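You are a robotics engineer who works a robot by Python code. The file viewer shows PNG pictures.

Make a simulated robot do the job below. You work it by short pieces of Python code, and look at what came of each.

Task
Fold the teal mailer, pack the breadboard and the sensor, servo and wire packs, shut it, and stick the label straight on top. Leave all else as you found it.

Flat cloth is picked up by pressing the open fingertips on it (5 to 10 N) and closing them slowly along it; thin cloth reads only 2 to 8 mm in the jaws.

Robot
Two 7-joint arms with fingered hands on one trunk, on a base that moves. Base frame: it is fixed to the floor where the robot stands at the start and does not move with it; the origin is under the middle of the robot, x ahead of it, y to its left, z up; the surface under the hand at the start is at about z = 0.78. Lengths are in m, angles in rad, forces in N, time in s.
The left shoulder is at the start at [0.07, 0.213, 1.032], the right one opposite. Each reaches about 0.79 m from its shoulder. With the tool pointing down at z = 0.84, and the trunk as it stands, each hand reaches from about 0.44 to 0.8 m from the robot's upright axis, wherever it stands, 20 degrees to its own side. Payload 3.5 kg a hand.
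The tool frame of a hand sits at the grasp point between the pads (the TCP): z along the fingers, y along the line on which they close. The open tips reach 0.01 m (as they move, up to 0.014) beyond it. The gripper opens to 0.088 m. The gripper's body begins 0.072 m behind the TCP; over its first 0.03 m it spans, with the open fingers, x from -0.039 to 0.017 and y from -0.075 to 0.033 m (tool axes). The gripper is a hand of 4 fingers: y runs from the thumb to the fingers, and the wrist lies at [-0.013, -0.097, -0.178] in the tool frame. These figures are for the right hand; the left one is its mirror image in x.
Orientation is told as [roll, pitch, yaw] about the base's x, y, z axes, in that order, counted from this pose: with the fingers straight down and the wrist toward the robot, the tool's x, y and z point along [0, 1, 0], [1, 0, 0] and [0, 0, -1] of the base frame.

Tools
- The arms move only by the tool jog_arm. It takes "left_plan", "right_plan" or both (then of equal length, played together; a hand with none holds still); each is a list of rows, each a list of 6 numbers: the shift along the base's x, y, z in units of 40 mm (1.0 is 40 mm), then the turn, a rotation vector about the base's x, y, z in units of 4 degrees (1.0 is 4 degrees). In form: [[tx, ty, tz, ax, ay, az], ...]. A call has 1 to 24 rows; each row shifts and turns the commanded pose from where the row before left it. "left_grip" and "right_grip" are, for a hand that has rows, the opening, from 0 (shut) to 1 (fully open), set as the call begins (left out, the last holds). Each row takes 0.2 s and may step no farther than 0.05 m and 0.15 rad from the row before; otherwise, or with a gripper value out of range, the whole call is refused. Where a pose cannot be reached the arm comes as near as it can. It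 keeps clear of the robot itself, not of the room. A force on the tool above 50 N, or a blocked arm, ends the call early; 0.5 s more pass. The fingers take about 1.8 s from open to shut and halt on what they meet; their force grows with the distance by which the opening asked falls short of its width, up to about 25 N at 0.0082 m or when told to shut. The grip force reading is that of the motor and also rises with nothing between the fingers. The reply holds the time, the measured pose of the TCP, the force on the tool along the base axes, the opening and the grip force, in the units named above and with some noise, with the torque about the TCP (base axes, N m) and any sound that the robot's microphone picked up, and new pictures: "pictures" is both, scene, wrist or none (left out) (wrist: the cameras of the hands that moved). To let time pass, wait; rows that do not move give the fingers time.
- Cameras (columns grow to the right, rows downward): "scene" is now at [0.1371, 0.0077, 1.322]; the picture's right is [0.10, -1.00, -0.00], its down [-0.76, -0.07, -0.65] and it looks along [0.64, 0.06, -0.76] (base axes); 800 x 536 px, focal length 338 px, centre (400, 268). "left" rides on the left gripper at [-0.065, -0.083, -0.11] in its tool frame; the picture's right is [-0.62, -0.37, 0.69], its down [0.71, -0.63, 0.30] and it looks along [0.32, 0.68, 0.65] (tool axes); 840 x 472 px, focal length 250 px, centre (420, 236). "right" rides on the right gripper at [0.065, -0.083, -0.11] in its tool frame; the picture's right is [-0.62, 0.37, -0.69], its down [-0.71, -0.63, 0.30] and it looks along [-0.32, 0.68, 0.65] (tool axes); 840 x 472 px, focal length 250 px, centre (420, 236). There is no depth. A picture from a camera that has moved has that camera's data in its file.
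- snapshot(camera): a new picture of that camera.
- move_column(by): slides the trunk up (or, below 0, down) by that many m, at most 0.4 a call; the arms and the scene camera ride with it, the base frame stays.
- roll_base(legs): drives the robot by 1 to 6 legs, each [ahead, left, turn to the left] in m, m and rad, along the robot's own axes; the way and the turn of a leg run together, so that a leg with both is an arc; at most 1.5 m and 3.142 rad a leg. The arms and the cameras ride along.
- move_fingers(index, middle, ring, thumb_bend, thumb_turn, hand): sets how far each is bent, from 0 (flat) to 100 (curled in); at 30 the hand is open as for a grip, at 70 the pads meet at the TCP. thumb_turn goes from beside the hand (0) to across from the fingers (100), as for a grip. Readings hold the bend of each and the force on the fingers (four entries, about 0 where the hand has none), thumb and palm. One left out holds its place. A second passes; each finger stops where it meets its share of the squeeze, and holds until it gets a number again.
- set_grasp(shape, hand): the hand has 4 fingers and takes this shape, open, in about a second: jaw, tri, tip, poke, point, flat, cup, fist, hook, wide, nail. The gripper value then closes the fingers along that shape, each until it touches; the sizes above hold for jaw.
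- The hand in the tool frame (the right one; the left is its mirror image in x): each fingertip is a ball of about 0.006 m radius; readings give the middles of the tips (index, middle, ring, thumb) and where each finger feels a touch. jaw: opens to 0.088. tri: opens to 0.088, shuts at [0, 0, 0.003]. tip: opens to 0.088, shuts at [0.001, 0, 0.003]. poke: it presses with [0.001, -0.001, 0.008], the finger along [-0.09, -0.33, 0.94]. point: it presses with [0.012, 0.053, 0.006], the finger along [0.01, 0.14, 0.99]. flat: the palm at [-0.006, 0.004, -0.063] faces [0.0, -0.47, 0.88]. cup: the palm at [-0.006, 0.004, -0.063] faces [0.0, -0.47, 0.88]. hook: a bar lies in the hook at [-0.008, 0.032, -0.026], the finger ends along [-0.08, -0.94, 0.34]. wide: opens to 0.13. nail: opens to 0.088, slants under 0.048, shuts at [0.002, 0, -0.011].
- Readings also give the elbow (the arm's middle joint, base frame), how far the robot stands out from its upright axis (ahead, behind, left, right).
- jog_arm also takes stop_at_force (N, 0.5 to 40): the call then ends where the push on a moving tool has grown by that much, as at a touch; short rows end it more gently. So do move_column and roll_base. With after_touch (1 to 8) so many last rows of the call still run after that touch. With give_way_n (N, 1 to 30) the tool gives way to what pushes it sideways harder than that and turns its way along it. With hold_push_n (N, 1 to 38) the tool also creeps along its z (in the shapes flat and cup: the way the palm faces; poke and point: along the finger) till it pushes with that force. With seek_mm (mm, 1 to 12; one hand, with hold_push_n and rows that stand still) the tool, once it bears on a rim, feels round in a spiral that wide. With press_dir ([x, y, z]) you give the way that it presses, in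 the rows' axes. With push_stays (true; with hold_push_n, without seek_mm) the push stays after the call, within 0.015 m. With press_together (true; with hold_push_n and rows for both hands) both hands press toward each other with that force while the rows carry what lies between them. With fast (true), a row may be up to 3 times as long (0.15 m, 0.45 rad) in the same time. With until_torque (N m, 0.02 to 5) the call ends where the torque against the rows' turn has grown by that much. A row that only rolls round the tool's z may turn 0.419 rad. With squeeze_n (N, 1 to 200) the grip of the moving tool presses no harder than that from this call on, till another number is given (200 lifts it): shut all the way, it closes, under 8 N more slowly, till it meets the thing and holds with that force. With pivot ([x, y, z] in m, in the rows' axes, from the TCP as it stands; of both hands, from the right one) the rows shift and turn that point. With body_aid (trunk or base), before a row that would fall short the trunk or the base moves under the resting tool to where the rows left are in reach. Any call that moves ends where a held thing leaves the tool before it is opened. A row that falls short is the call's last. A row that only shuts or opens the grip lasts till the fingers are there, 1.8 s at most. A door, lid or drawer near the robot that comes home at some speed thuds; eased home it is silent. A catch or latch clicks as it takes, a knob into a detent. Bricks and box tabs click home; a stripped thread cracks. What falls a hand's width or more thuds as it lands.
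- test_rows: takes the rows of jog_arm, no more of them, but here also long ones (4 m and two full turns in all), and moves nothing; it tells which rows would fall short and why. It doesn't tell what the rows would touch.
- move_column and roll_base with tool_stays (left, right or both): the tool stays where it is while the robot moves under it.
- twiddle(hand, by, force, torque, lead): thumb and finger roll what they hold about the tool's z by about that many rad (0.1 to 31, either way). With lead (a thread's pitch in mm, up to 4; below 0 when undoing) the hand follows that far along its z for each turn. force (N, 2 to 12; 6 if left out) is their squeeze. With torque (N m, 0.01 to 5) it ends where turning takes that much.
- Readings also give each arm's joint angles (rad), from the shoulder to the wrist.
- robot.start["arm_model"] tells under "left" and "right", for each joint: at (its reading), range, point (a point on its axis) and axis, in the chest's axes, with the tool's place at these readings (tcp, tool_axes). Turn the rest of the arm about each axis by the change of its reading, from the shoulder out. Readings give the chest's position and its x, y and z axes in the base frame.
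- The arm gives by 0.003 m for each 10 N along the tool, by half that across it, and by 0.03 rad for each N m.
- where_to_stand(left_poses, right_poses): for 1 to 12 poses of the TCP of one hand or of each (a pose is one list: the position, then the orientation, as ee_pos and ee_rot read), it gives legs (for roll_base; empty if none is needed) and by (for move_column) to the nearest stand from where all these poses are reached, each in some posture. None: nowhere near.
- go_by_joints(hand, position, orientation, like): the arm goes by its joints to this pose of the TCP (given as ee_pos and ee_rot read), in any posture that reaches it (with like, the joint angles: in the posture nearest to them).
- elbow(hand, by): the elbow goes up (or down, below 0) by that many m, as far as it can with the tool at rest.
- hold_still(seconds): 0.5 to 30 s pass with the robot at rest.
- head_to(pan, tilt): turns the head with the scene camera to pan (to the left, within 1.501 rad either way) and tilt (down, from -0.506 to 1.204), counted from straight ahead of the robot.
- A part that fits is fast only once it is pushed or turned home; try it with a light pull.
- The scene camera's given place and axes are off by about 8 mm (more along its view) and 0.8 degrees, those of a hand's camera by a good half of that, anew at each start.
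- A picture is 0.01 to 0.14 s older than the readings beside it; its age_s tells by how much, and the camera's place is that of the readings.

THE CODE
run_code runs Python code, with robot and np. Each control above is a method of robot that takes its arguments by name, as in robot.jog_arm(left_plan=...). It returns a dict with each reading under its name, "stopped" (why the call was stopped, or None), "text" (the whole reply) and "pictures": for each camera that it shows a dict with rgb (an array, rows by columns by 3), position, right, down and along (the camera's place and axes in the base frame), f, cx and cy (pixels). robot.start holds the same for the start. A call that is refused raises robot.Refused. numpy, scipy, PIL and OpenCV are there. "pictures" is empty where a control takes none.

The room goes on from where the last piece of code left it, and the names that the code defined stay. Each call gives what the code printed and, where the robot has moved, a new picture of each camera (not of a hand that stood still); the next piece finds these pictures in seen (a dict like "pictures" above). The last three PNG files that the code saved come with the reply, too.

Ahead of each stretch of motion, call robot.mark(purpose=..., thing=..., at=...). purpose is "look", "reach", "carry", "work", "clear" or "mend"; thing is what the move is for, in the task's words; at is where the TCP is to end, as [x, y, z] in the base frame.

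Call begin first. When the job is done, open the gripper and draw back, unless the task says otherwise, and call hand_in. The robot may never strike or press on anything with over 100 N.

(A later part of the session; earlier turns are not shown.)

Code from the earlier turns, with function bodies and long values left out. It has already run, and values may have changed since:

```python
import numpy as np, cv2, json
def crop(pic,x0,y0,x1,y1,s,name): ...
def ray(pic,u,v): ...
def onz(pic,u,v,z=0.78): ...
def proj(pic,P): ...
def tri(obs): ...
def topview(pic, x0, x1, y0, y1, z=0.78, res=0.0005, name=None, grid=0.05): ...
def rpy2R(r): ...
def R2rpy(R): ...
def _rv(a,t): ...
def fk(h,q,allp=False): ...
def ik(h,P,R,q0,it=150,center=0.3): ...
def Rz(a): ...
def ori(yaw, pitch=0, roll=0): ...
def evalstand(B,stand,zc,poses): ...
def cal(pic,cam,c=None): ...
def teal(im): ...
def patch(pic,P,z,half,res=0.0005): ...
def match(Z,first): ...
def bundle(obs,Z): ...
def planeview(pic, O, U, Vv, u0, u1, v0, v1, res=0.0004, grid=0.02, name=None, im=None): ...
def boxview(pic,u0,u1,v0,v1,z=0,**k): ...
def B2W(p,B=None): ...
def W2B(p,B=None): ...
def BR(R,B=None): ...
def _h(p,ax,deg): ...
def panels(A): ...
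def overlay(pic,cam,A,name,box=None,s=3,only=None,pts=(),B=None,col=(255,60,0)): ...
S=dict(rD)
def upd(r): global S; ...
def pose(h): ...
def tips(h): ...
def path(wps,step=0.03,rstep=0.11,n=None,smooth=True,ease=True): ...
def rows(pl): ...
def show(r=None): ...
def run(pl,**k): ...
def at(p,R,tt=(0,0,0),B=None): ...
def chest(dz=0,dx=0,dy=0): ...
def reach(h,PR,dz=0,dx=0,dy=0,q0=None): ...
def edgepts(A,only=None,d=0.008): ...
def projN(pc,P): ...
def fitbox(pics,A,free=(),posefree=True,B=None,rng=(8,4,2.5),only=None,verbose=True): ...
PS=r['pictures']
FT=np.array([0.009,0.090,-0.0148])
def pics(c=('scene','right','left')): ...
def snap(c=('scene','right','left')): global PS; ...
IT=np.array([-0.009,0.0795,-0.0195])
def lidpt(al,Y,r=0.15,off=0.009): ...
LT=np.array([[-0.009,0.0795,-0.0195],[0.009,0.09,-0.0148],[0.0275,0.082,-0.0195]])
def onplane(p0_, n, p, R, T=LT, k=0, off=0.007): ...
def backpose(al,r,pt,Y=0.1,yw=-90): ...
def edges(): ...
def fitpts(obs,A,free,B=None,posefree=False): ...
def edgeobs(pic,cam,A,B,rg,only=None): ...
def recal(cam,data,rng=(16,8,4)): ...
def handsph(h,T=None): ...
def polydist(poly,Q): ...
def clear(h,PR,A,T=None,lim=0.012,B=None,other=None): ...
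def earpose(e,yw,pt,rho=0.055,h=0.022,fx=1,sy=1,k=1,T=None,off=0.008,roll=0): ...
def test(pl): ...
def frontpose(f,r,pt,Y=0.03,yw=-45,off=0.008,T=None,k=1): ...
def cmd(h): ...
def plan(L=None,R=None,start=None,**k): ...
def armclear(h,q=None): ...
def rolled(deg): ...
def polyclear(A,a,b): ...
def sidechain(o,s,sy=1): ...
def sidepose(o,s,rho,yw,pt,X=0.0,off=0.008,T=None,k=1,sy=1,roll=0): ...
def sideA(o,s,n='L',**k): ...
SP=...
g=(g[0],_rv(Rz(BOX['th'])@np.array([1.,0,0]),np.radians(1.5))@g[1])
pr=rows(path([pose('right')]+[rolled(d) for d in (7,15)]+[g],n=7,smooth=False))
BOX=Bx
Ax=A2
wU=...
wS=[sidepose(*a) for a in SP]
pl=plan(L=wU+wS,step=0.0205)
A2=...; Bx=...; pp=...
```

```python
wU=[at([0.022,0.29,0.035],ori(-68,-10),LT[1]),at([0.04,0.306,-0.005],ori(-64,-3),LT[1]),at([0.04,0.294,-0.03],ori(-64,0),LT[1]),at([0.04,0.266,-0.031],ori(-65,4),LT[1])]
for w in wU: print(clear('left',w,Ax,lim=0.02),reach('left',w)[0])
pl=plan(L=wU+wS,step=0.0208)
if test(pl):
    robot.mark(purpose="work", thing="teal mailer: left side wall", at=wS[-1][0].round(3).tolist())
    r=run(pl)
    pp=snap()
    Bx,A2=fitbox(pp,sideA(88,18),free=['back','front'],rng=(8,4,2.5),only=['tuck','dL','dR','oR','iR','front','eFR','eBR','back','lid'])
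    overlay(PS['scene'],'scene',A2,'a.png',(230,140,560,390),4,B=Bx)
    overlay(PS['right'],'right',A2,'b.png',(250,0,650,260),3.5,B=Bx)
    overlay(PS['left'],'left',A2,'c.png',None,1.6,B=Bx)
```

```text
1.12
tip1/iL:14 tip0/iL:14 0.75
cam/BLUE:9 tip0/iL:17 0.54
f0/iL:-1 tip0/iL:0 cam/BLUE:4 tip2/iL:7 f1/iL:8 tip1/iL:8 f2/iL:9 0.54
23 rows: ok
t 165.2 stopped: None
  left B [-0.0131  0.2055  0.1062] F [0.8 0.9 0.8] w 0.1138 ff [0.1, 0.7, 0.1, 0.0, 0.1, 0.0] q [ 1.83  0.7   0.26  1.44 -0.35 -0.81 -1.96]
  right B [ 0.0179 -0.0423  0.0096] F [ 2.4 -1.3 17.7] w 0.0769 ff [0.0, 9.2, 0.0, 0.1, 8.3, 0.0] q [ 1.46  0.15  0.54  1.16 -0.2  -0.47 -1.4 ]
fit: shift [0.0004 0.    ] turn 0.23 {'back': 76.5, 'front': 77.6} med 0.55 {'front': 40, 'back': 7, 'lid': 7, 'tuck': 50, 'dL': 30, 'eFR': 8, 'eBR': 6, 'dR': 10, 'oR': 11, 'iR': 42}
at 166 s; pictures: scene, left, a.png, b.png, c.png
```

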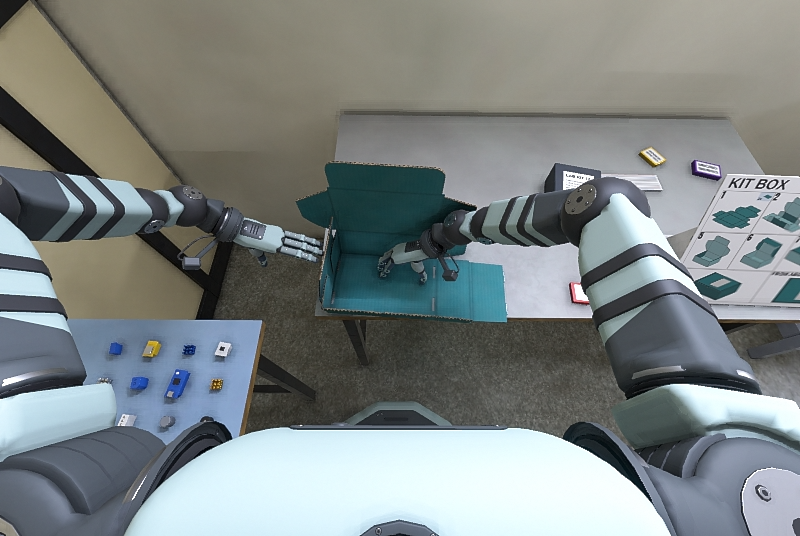

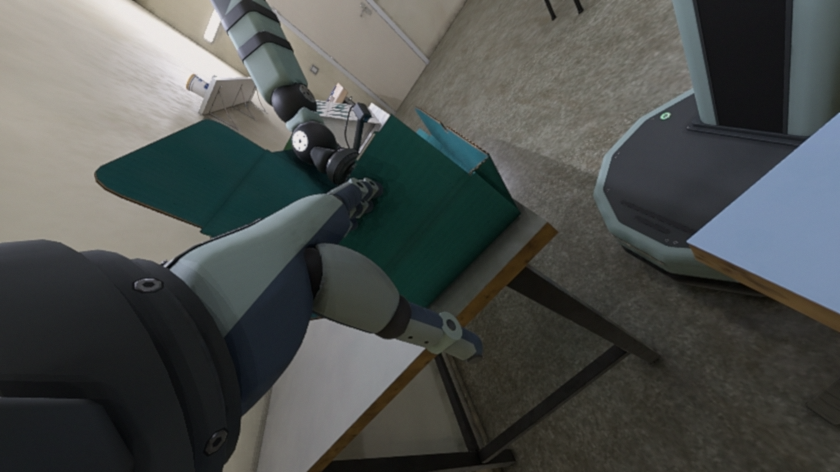

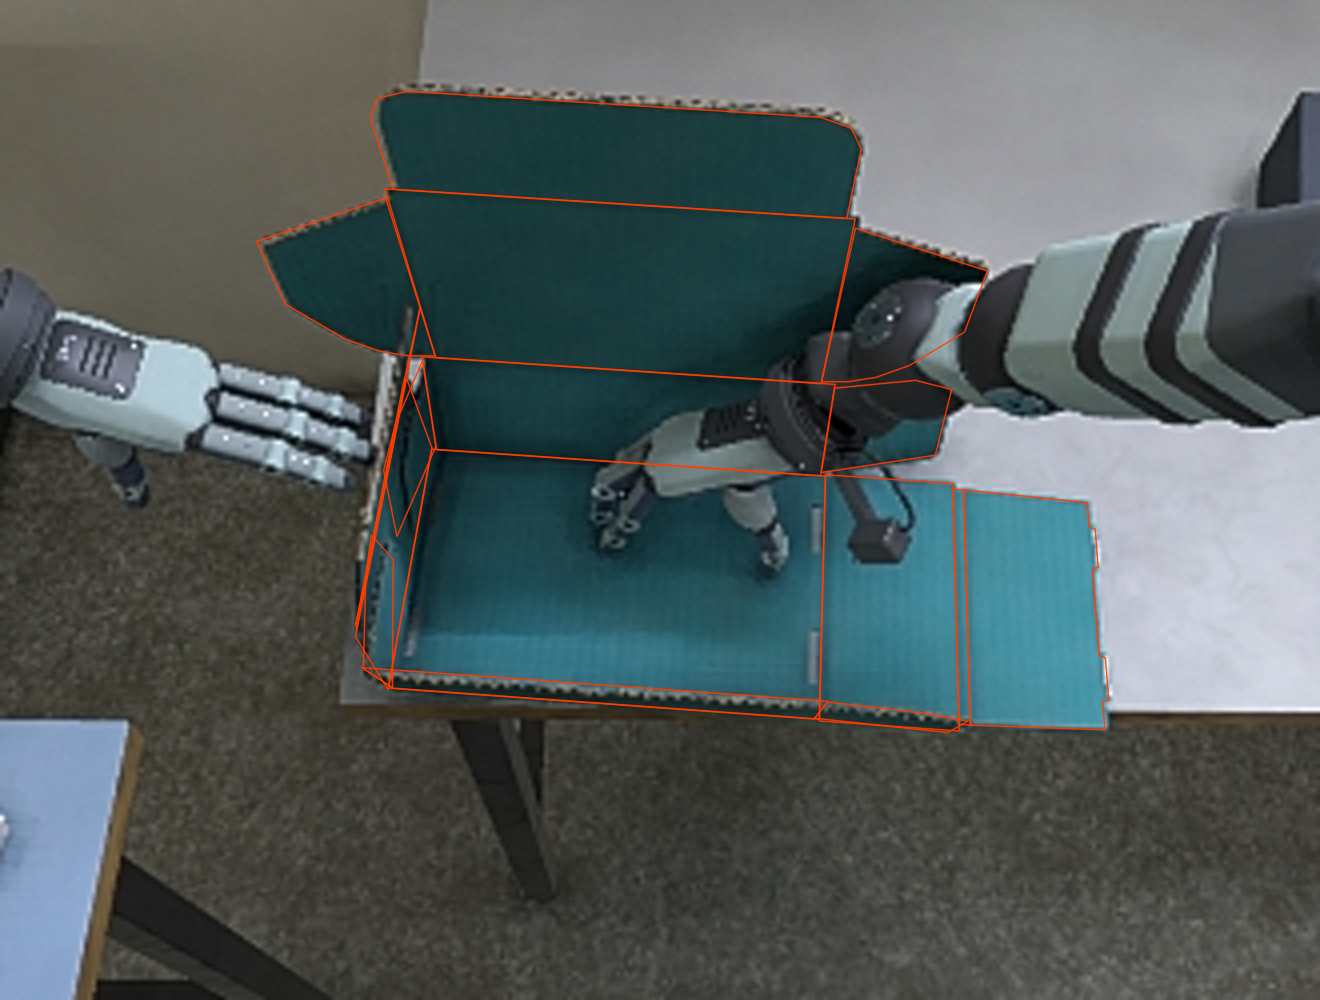

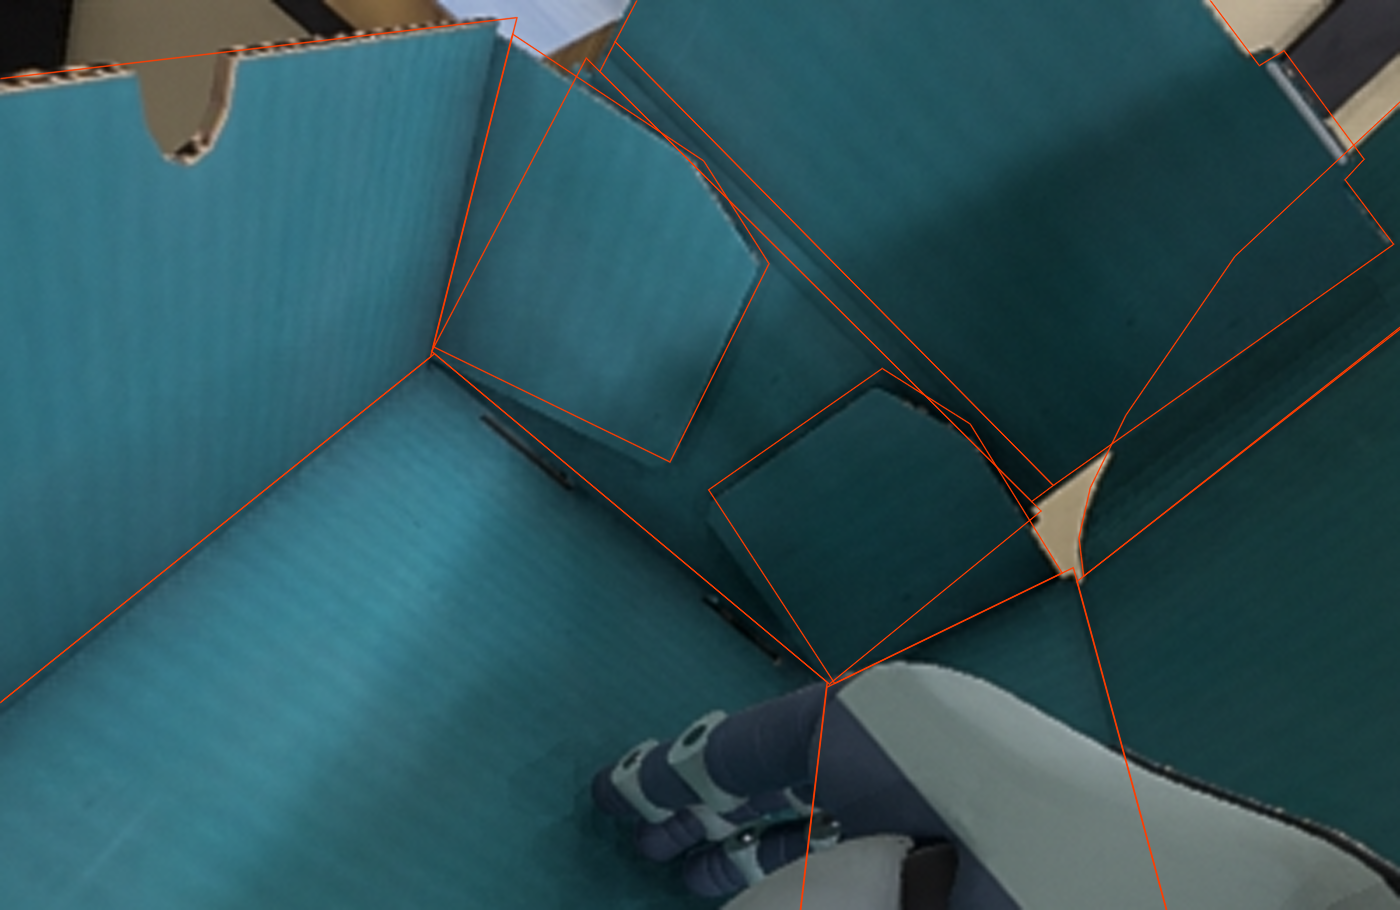

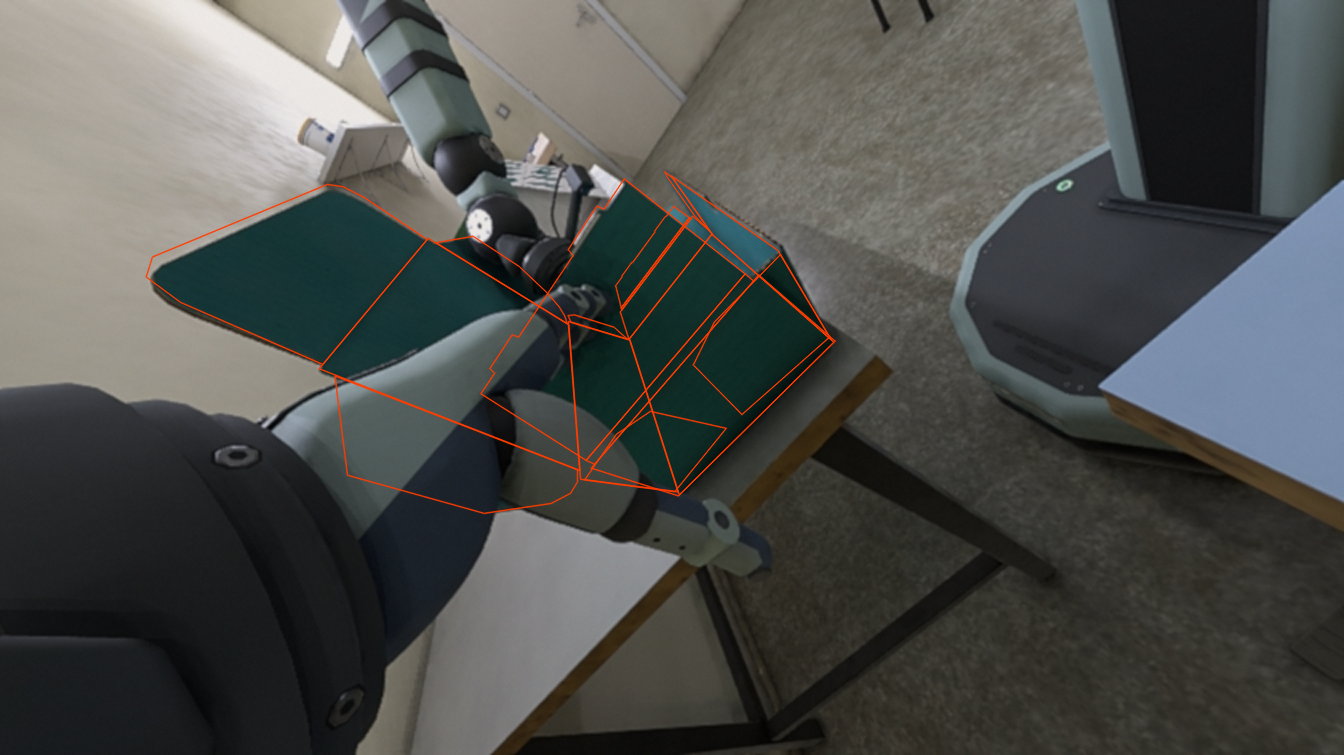

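```python
import inspect
pp=snap()
for h in ['left','right']:
    print(h,pose(h)[0].round(4), W2B(pose(h)[0]).round(4))
print(BOX, A2)
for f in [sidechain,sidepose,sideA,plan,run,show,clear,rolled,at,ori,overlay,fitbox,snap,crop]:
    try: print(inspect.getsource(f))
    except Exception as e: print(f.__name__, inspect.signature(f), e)
from PIL import Image
for k in ['scene','left','right']:
    Image.fromarray(pp[k]['rgb']).save(f'{k}.png')
```

```text
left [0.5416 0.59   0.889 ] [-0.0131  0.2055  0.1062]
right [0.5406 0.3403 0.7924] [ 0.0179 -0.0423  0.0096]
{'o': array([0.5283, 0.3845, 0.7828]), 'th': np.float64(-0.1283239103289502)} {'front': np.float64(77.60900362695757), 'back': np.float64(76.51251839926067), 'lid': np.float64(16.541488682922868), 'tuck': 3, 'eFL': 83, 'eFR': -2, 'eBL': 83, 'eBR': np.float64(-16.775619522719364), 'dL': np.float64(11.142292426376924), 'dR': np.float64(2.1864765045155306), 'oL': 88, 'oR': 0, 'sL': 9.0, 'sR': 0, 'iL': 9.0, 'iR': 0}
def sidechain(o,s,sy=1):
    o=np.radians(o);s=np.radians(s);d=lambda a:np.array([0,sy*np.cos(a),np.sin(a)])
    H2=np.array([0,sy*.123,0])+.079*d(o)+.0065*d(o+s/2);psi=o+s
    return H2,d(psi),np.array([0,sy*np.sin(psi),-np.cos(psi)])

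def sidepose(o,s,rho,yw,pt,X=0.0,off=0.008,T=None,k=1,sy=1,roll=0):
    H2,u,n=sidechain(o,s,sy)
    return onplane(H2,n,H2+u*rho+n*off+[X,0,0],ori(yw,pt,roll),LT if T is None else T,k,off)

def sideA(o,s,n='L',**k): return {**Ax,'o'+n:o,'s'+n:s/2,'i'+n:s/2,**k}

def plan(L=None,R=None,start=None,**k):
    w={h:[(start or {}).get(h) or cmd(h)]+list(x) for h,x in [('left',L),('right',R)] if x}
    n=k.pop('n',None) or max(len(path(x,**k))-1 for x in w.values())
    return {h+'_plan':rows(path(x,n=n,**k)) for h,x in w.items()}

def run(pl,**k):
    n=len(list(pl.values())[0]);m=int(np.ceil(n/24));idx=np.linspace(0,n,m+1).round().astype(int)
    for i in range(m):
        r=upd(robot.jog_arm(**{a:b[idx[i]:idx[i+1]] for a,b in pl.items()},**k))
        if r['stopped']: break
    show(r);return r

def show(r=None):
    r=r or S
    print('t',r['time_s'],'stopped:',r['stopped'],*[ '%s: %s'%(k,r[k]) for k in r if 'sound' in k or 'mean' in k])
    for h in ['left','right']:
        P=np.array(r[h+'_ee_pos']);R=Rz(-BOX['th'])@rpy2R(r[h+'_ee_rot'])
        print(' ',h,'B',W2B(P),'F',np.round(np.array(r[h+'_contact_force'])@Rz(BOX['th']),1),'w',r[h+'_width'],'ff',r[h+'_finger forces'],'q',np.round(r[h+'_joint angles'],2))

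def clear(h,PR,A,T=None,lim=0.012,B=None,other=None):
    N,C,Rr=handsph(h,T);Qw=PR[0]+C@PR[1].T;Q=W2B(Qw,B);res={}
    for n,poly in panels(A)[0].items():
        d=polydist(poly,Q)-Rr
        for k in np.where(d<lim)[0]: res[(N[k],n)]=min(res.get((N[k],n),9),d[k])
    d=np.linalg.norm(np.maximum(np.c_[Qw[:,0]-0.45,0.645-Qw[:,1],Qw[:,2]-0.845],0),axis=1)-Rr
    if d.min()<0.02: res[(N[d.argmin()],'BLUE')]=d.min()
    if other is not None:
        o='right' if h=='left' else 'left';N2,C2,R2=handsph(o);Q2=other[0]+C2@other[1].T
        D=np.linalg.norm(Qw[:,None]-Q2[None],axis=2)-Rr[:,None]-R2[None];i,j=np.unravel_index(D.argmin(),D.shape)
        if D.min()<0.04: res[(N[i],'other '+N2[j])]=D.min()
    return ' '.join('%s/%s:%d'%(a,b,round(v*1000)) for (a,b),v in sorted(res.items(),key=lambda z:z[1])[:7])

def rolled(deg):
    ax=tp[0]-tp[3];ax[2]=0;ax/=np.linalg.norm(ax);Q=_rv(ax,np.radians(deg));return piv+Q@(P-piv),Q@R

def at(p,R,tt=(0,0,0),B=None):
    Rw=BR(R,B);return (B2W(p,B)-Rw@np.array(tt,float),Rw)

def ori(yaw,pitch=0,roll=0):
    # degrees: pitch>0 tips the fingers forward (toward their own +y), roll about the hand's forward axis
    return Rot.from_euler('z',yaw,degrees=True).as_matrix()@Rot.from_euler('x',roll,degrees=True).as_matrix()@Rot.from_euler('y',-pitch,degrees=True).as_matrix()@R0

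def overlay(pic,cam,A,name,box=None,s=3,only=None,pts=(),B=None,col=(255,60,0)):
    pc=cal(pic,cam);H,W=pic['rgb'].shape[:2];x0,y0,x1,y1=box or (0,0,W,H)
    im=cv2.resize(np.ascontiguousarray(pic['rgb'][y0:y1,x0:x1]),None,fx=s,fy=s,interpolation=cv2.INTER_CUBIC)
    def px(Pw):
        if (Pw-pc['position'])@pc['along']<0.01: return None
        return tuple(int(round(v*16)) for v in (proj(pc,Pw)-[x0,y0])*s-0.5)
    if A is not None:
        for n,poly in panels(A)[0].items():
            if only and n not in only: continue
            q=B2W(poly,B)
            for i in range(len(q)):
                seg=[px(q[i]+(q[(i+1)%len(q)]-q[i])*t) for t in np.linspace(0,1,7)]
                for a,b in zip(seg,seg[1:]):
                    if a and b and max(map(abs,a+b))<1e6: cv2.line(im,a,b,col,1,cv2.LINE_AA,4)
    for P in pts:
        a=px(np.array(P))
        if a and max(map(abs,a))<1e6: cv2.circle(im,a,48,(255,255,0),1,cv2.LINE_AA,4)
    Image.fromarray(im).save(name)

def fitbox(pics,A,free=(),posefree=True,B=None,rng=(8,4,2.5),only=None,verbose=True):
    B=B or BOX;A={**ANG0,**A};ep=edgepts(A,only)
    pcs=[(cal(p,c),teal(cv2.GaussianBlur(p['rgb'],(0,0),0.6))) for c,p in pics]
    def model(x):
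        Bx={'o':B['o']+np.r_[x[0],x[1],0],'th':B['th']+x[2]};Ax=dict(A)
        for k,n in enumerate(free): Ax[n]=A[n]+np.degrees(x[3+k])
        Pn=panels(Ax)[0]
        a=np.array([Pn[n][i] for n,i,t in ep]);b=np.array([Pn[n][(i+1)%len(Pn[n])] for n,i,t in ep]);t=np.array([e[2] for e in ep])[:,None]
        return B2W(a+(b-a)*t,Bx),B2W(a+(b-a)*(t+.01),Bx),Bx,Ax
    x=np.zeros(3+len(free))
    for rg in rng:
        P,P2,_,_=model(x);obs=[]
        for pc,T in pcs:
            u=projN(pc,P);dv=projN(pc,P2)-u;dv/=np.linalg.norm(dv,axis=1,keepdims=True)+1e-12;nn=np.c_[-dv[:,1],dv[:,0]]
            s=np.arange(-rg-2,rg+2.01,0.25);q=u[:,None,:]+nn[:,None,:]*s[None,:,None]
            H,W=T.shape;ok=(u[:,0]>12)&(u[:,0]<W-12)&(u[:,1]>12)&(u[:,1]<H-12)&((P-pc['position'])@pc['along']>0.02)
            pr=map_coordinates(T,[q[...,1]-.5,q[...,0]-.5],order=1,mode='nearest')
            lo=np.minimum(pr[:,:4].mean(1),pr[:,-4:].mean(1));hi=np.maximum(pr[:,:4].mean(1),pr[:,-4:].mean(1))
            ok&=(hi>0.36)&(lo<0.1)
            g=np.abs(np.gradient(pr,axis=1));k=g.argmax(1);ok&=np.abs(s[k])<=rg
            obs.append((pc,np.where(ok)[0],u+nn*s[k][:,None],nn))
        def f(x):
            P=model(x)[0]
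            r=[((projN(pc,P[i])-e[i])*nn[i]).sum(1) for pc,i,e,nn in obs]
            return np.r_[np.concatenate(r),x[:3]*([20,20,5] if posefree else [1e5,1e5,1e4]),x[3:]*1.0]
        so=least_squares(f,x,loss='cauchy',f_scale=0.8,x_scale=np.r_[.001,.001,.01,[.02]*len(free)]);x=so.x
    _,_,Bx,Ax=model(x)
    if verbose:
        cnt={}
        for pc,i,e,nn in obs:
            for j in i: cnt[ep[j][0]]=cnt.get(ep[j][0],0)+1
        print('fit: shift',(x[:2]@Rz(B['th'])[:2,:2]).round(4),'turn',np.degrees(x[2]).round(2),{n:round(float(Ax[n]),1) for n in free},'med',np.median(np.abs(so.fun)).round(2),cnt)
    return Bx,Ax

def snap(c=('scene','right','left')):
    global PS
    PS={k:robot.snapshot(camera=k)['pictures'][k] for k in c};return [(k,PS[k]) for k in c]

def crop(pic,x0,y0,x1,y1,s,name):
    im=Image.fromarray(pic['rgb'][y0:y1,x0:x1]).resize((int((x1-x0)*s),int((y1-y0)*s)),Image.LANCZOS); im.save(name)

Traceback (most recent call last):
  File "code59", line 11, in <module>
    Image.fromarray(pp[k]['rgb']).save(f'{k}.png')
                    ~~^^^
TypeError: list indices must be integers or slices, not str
at 168 s; pictures: none, as the robot has not moved
```

```python
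for k in ['scene','left','right']:
    Image.fromarray(PS[k]['rgb']).save(f'{k}.png')
print(LT,IT,FT)
print(S['text'])
```

```text
[[-0.009   0.0795 -0.0195]
 [ 0.009   0.09   -0.0148]
 [ 0.0275  0.082  -0.0195]] [-0.009   0.0795 -0.0195] [ 0.009   0.09   -0.0148]
time_s: 165.2
left_ee_pos: [0.5416, 0.59, 0.889]
left_ee_rot: [0.002, -0.176, -1.695]
left_contact_force: [0.9, 0.8, 0.8]
left_moment: [-0.05, -0.01, 0.02]
left_width: 0.1138
left_finger_force: 0.2
left_shape: fingers
left_bend: [0.0, 1.0, 0.0, 32.0, 100.0]
left_finger forces: [0.1, 0.7, 0.1, 0.0, 0.1, 0.0]
left_fingertips: [[-0.0096, 0.0807, -0.0207], [0.009, 0.088, -0.0148], [0.0266, 0.0825, -0.0197], [-0.0038, -0.046, 0.0012]]
left_touch: [-, [0.0064, 0.0952, -0.0145], -, -]
left_joint angles: [1.829, 0.696, 0.262, 1.442, -0.351, -0.813, -1.957]
left_elbow: [0.3917, 0.7562, 1.2749]
right_ee_pos: [0.5406, 0.3403, 0.7924]
right_ee_rot: [0.217, -0.047, 1.322]
right_contact_force: [2.2, -1.6, 17.7]
right_still pressing with: 18
right_moment: [0.03, -0.13, -0.21]
right_width: 0.0769
right_finger_force: 0.2
right_shape: jaw
right_bend: [31.0, 30.0, 30.0, 38.0, 97.0]
right_finger forces: [0.0, 9.2, 0.0, 0.1, 8.3, 0.0]
right_fingertips: [[0.0045, 0.0478, 0.0028], [-0.0095, 0.0501, 0.0031], [-0.0233, 0.0511, 0.0002], [-0.0005, -0.0476, -0.0001]]
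right_touch: [-, [-0.0133, 0.0524, 0.0086], -, [-0.005, -0.0525, 0.0059]]
right_joint angles: [1.461, 0.154, 0.539, 1.157, -0.201, -0.471, -1.4]
right_elbow: [0.4185, 0.1143, 1.1908]
left joints allow a turn about the tool's z of: [2.094, -5.934]
trunk travel left (down, up): [-0.804, 0.036]
robot x, y, heading: [0.0682, 0.3802, -0.052]
stands out: [0.543, 0.265, 0.469, 0.314]
chest position: [0.0732, 0.378, 1.2461]
chest axes: [[0.9985, -0.0544, -0.002], [0.0544, 0.9985, -0.001], [0.0021, 0.0008, 1.0]]
head pan, tilt: [0.002, 1.079]
at 168 s; pictures: scene.png, left.png, right.png
```

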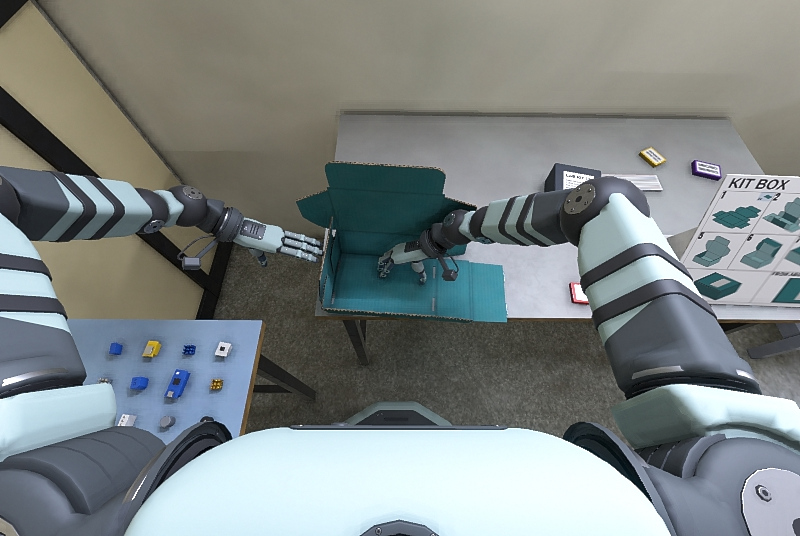

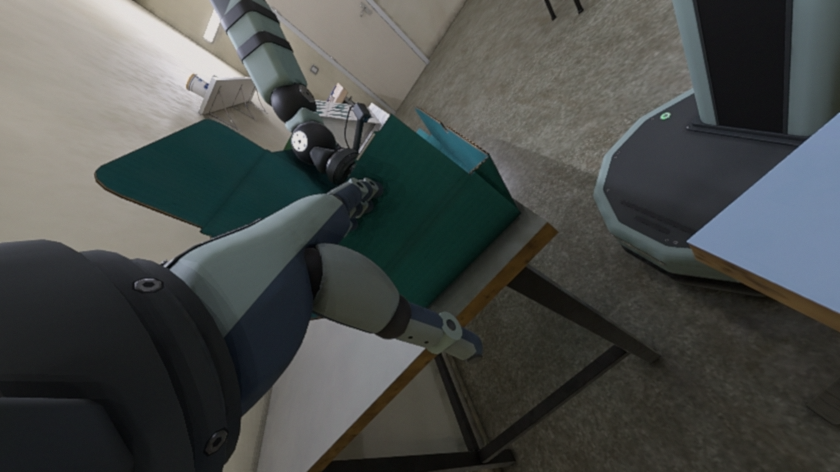

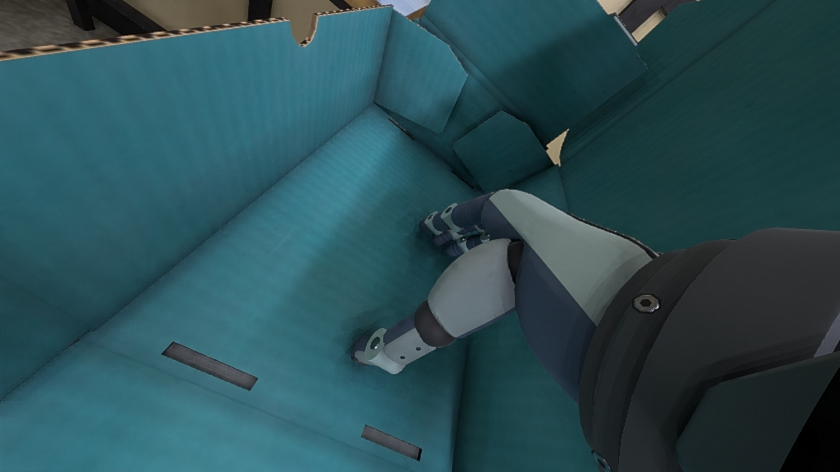

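```python
def JT(g,h='left'):
    y=0.0065+0.0435*g;m=1 if h=='left' else -1;z=0.003+0.003*np.sin(np.pi*g)
    return np.array([[-.005*m,y-.001,z-.001],[.009*m,y,z],[.023*m,y,z-.003],[0,-y,z-.001]])
Ax=dict(A2)
print(S['left_fingertips'])
seq=[(88,22,.06,28),(91,45,.06,33),(92,68,.057,30),(91,90,.053,20)]
WL=[]
for o,s,rho,pt in seq:
    T=JT(.72);PR=sidepose(o,s,rho,-90,pt,X=-.002,off=.008,T=T[:3]);WL.append(PR)
    print(s,W2B(PR[0]).round(3),'thumb',W2B(PR[0]+PR[1]@T[3]).round(3),reach('left',PR)[0],clear('left',PR,sideA(o,s),T=T,other=pose('right')))
pl=plan(L=WL,step=.018);test(pl)
Bx,A3=fitbox(pp,A2,free=['front','back','lid','oL','dL'])
overlay(PS['scene'],'scene',A3,'a.png',box=(270,140,530,340),s=4,B=Bx)
overlay(PS['right'],'right',A3,'b.png',box=(280,0,700,260),s=2.5,B=Bx)
```

```text
[[-0.0096, 0.0807, -0.0207], [0.009, 0.088, -0.0148], [0.0266, 0.0825, -0.0197], [-0.0038, -0.046, 0.0012]]
22 [-0.011  0.148  0.131] thumb [-0.011  0.179  0.11 ] 0.95 tip1/iL:2 tip0/iL:3 tip2/iL:4
45 [-0.011  0.116  0.116] thumb [-0.011  0.145  0.092] 0.89 tip1/iL:2 tip0/iL:3 tip2/iL:5
68 [-0.011  0.101  0.097] thumb [-0.011  0.132  0.074] 0.92 tip1/iL:2 tip3/eFL:2 tip0/iL:3 tip2/iL:5 tip3/oL:5 tip3/sL:6
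90 [-0.011  0.101  0.083] thumb [-0.011  0.135  0.066] 1.01 tip1/iL:2 tip0/iL:3 tip3/eFL:3 tip2/iL:5 tip3/oL:7 tip3/sL:12
10 rows: ok
fit: shift [0.0001 0.001 ] turn 0.2 {'front': 77.4, 'back': 68.8, 'lid': 26.0, 'oL': 87.0, 'dL': 16.3} med 0.53 {'base': 16, 'front': 54, 'back': 7, 'lid': 5, 'tuck': 70, 'eFL': 17, 'eBL': 9, 'dL': 29, 'oL': 19, 'sL': 19, 'iL': 31, 'eFR': 7, 'eBR': 4, 'dR': 5, 'oR': 12, 'sR': 2, 'iR': 40}
at 170 s; pictures: scene, a.png, b.png
```

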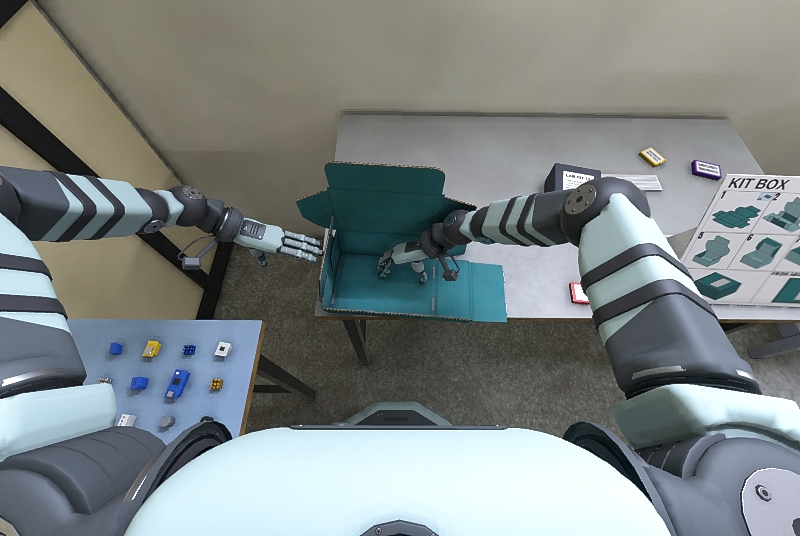

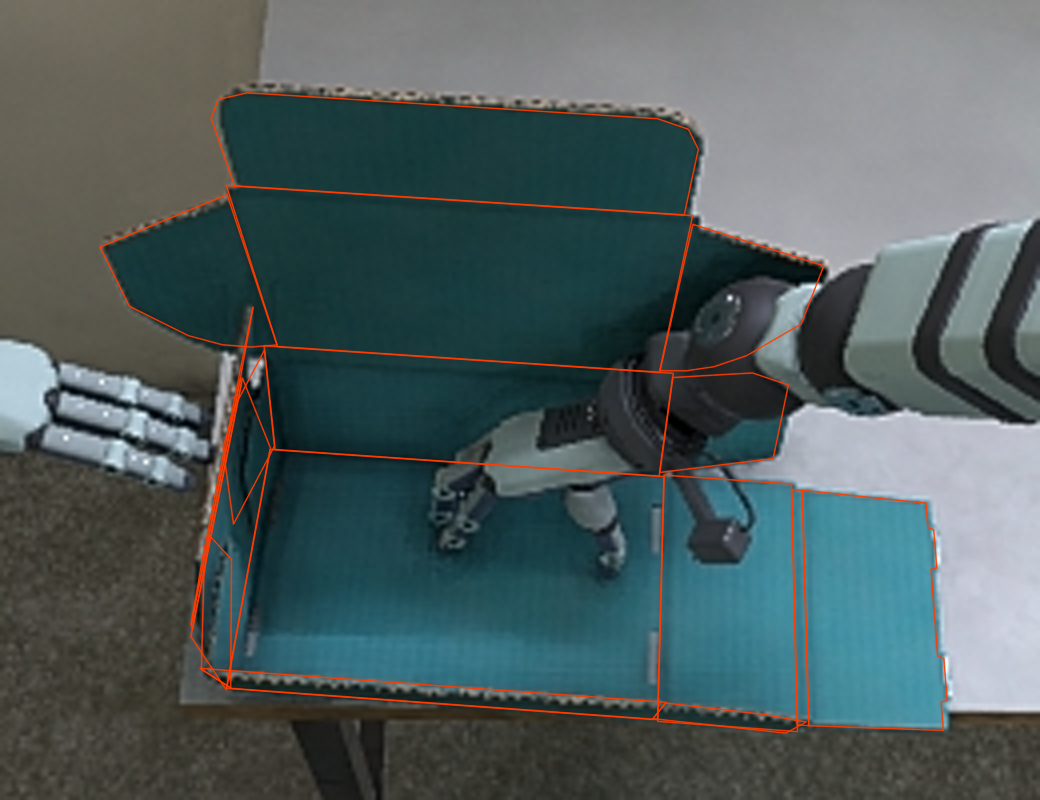

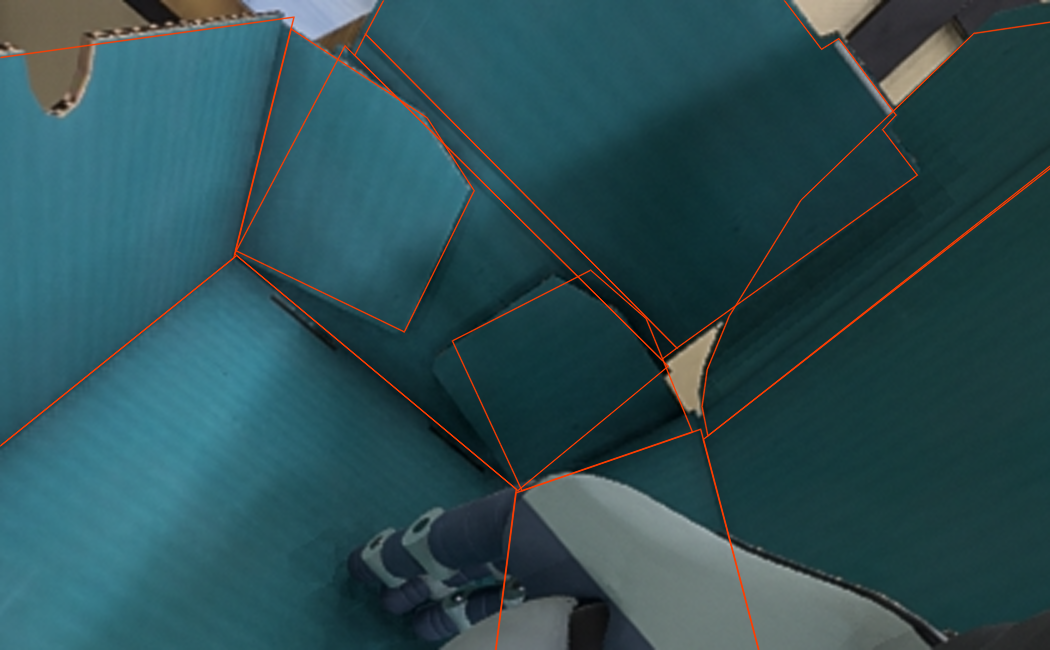

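```python
g=.76;WL=[]
for o,s,rho,pt in [(88,22,.061,28),(91,45,.06,32),(92,68,.057,29),(91,90,.054,20)]:
    WL.append(sidepose(o,s,rho,-90,pt,X=-.002,off=.008,T=JT(g)[:3]))
robot.mark(purpose='work',thing='teal mailer (left side wall)',at=WL[-1][0].tolist())
upd(robot.set_grasp(shape='jaw',hand='left'));show()
pl=plan(L=WL,step=.016)
if test(pl): r=run(pl,left_grip=g)
print(S['left_fingertips'],W2B(tips('left')).round(4))
pp=snap()
overlay(PS['right'],'right',sideA(91,90),'b.png',box=(280,0,700,260),s=2.5,only=['oL','iL','sL','base'])
crop(PS['scene'],250,140,510,340,4,'a.png')
```

```text
t 171.7 stopped: None
  left B [-0.0129  0.2057  0.1062] F [ 0.8  1.3 -0.2] w 0.0865 ff [0.1, 0.4, 0.0, 0.1, 0.0, 0.1] q [ 1.83  0.7   0.26  1.44 -0.35 -0.81 -1.96]
  right B [ 0.0186 -0.0426  0.0113] F [ 1.9  0.2 17.6] w 0.0782 ff [0.1, 8.8, 0.1, 0.0, 8.9, 0.0] q [ 1.46  0.15  0.54  1.16 -0.2  -0.48 -1.4 ]
11 rows: ok
t 174.6 stopped: None
  left B [-0.0098  0.0992  0.0832] F [-0.1  0.2  4.6] w 0.0679 ff [0.1, 4.5, 0.1, 0.0, 0.0, 0.1] q [ 1.61  0.6   0.47  1.42 -0.45 -0.72 -1.88]
  right B [ 0.0178 -0.0446  0.0101] F [ 2.9 -1.1 17.2] w 0.0772 ff [0.0, 8.8, 0.0, 0.0, 8.7, 0.1] q [ 1.46  0.15  0.54  1.15 -0.2  -0.48 -1.4 ]
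[[-0.0043, 0.039, 0.0035], [0.0096, 0.0421, 0.0041], [0.023, 0.0405, 0.0011], [0.0002, -0.0398, 0.0031]] [[-0.0143  0.0614  0.0933]
 [-0.0004  0.0582  0.0939]
 [ 0.013   0.0607  0.0962]
 [-0.0093  0.1355  0.0666]]
at 175 s; pictures: scene, left, b.png, a.png
```

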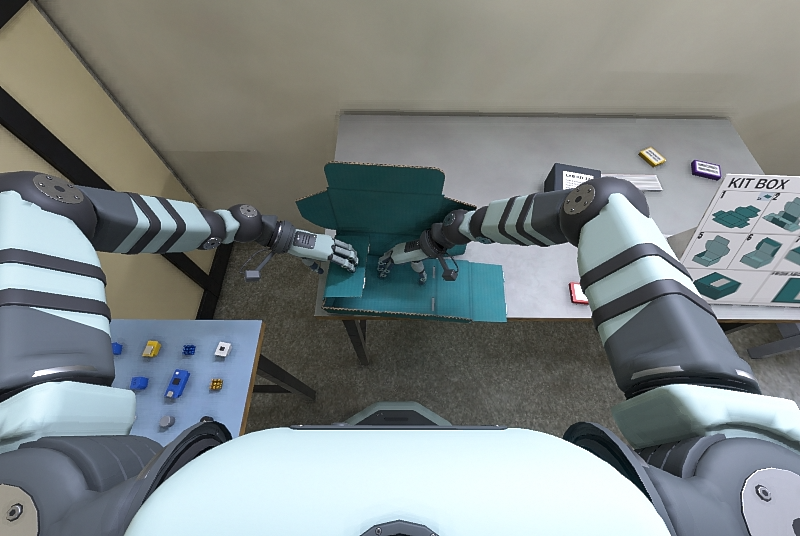

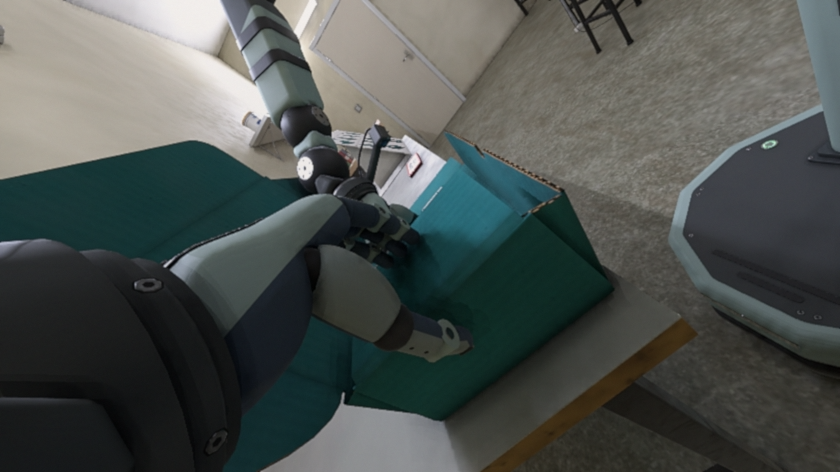

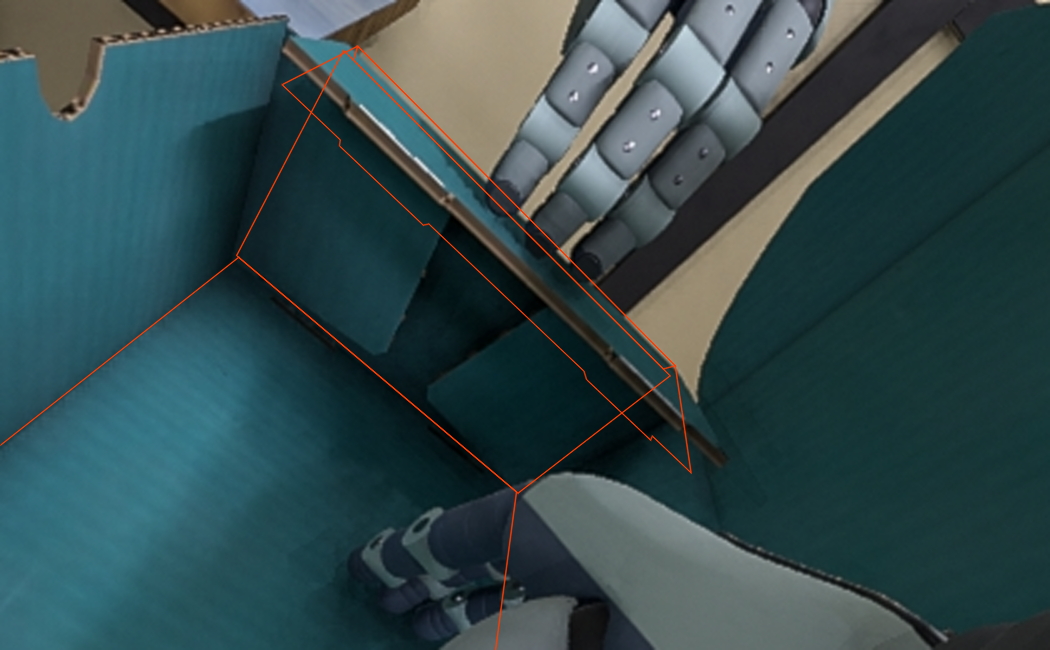

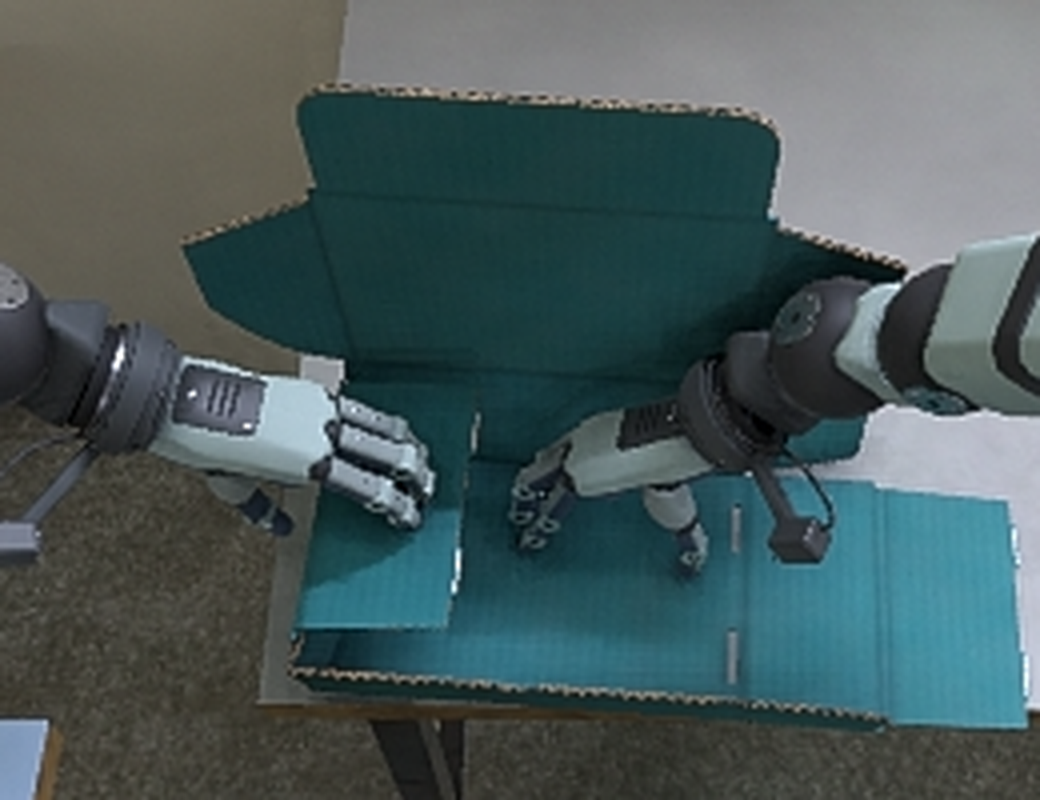

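```python
WA=[at([-.010,.099,.063],ori(-90,11)),at([-.010,.100,.045],ori(-90,3))]
PB=at([-.010,.1195,.043],ori(-90,0))
for PR,g,s in [(WA[0],.62,115),(WA[1],.6,130),(PB,.1,180)]:
    print(W2B(PR[0]+JT(g)@PR[1].T).round(3).tolist(),reach('left',PR)[0],clear('left',PR,sideA(90,s),T=JT(g),other=pose('right')))
robot.mark(purpose='work',thing='teal mailer (left inner wall)',at=PB[0].tolist())
r=run(plan(L=WA,step=.008),left_grip=.58)
if not r['stopped'] and np.linalg.norm(S['left_contact_force'])<15:
    pl=plan(L=[PB],n=4,ease=False);pl['left_plan']+=[[0]*6]*3
    r=run(pl,left_grip=0)
print(S['text'][:900])
print(W2B(tips('left')).round(4))
pp=snap()
crop(PS['right'],280,0,700,260,2.5,'b.png')
crop(PS['scene'],250,140,510,340,4,'a.png')
```

```text
[[-0.015, 0.066, 0.064], [-0.001, 0.065, 0.064], [0.013, 0.066, 0.067], [-0.01, 0.131, 0.052]] 0.91 tip3/eFL:-2 tip1/iL:-1 tip0/iL:-1 tip2/iL:2 tip3/oL:2 thb/eFL:9 tip3/sL:9
[[-0.015, 0.068, 0.042], [-0.001, 0.067, 0.041], [0.013, 0.067, 0.044], [-0.01, 0.132, 0.038]] 0.82 tip1/iL:-5 tip0/iL:-5 tip2/iL:-3 tip3/eFL:-3 thb/oL:3 thb/sL:3 tip3/oL:3
[[-0.015, 0.11, 0.04], [-0.001, 0.109, 0.039], [0.013, 0.109, 0.042], [-0.01, 0.13, 0.04]] 0.82 tip3/eFL:-4 tip0/iL:1 tip3/oL:1 tip1/iL:2 tip2/iL:2 tip0/oL:7 tip3/iL:8
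t 177.3 stopped: stopped in row 6 (left hand): the force on the tool passed its limit at 52 N (the readings are from after the stop); the commanded pose is now the measured one
  left B [-0.0035  0.0982  0.0799] F [-0.9  3.   8.7] w 0.0481 ff [8.2, 0.3, 0.0, 0.1, 0.1, 0.0] q [ 1.71  0.51  0.39  1.49 -0.36 -0.6  -1.87]
  right B [ 0.0204 -0.0423  0.0106] F [-1.2 -0.5  6.4] w 0.0776 ff [0.1, 4.8, 0.0, 0.0, 0.9, 0.0] q [ 1.46  0.16  0.54  1.16 -0.21 -0.47 -1.41]
time_s: 177.3
left_ee_pos: [0.5374, 0.4823, 0.8627]
left_ee_rot: [0.008, -0.202, -1.711]
left_contact_force: [-0.5, 3.1, 8.7]
left_moment: [-0.29, 0.09, -0.05]
left_width: 0.0481
left_finger_force: 0.1
left_shape: jaw
left_bend: [48.0, 45.0, 46.0, 49.0, 99.0]
left_finger forces: [8.2, 0.3, 0.0, 0.1, 0.1, 0.0]
left_fingertips: [[-0.0062, 0.0299, 0.0029], [0.0096, 0.0332, 0.0027], [0.0235, 0.0317, 0.0005], [-0.0006, -0.0288, 0.0026]]
left_touch: [[-0.0092, 0.0315, 0.0091], [0.0064, 0.0336, 0.0099], -, -]
left_joint angles: [1.714, 0.513, 0.389, 1.487, -0.356, -0.6, -1.873]
left_elbow: [0.4222, 0.7047, 1.2535]
right_ee_pos: [0.5431, 0.3399, 0.7934]
right_ee_rot: [0.208, -0.048, 1.326]
right_contact_force: [-1.2, -0.3, 6.4]
right_moment: [0.16, -0.1, 0.03]
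right_width: 0.0776
right_finger_force: 0.1
right_shape: jaw
right_bend: [31.0, 32.0, 30.0, 38.0, 97.0]
right_finger forces: [0.1, 4.8, 0
[[-0.01    0.0684  0.083 ]
 [ 0.0057  0.065   0.084 ]
 [ 0.0196  0.0668  0.086 ]
 [-0.0037  0.1259  0.0716]]
at 178 s; hardest force stop 52 N; pictures: scene, left, b.png, a.png
```

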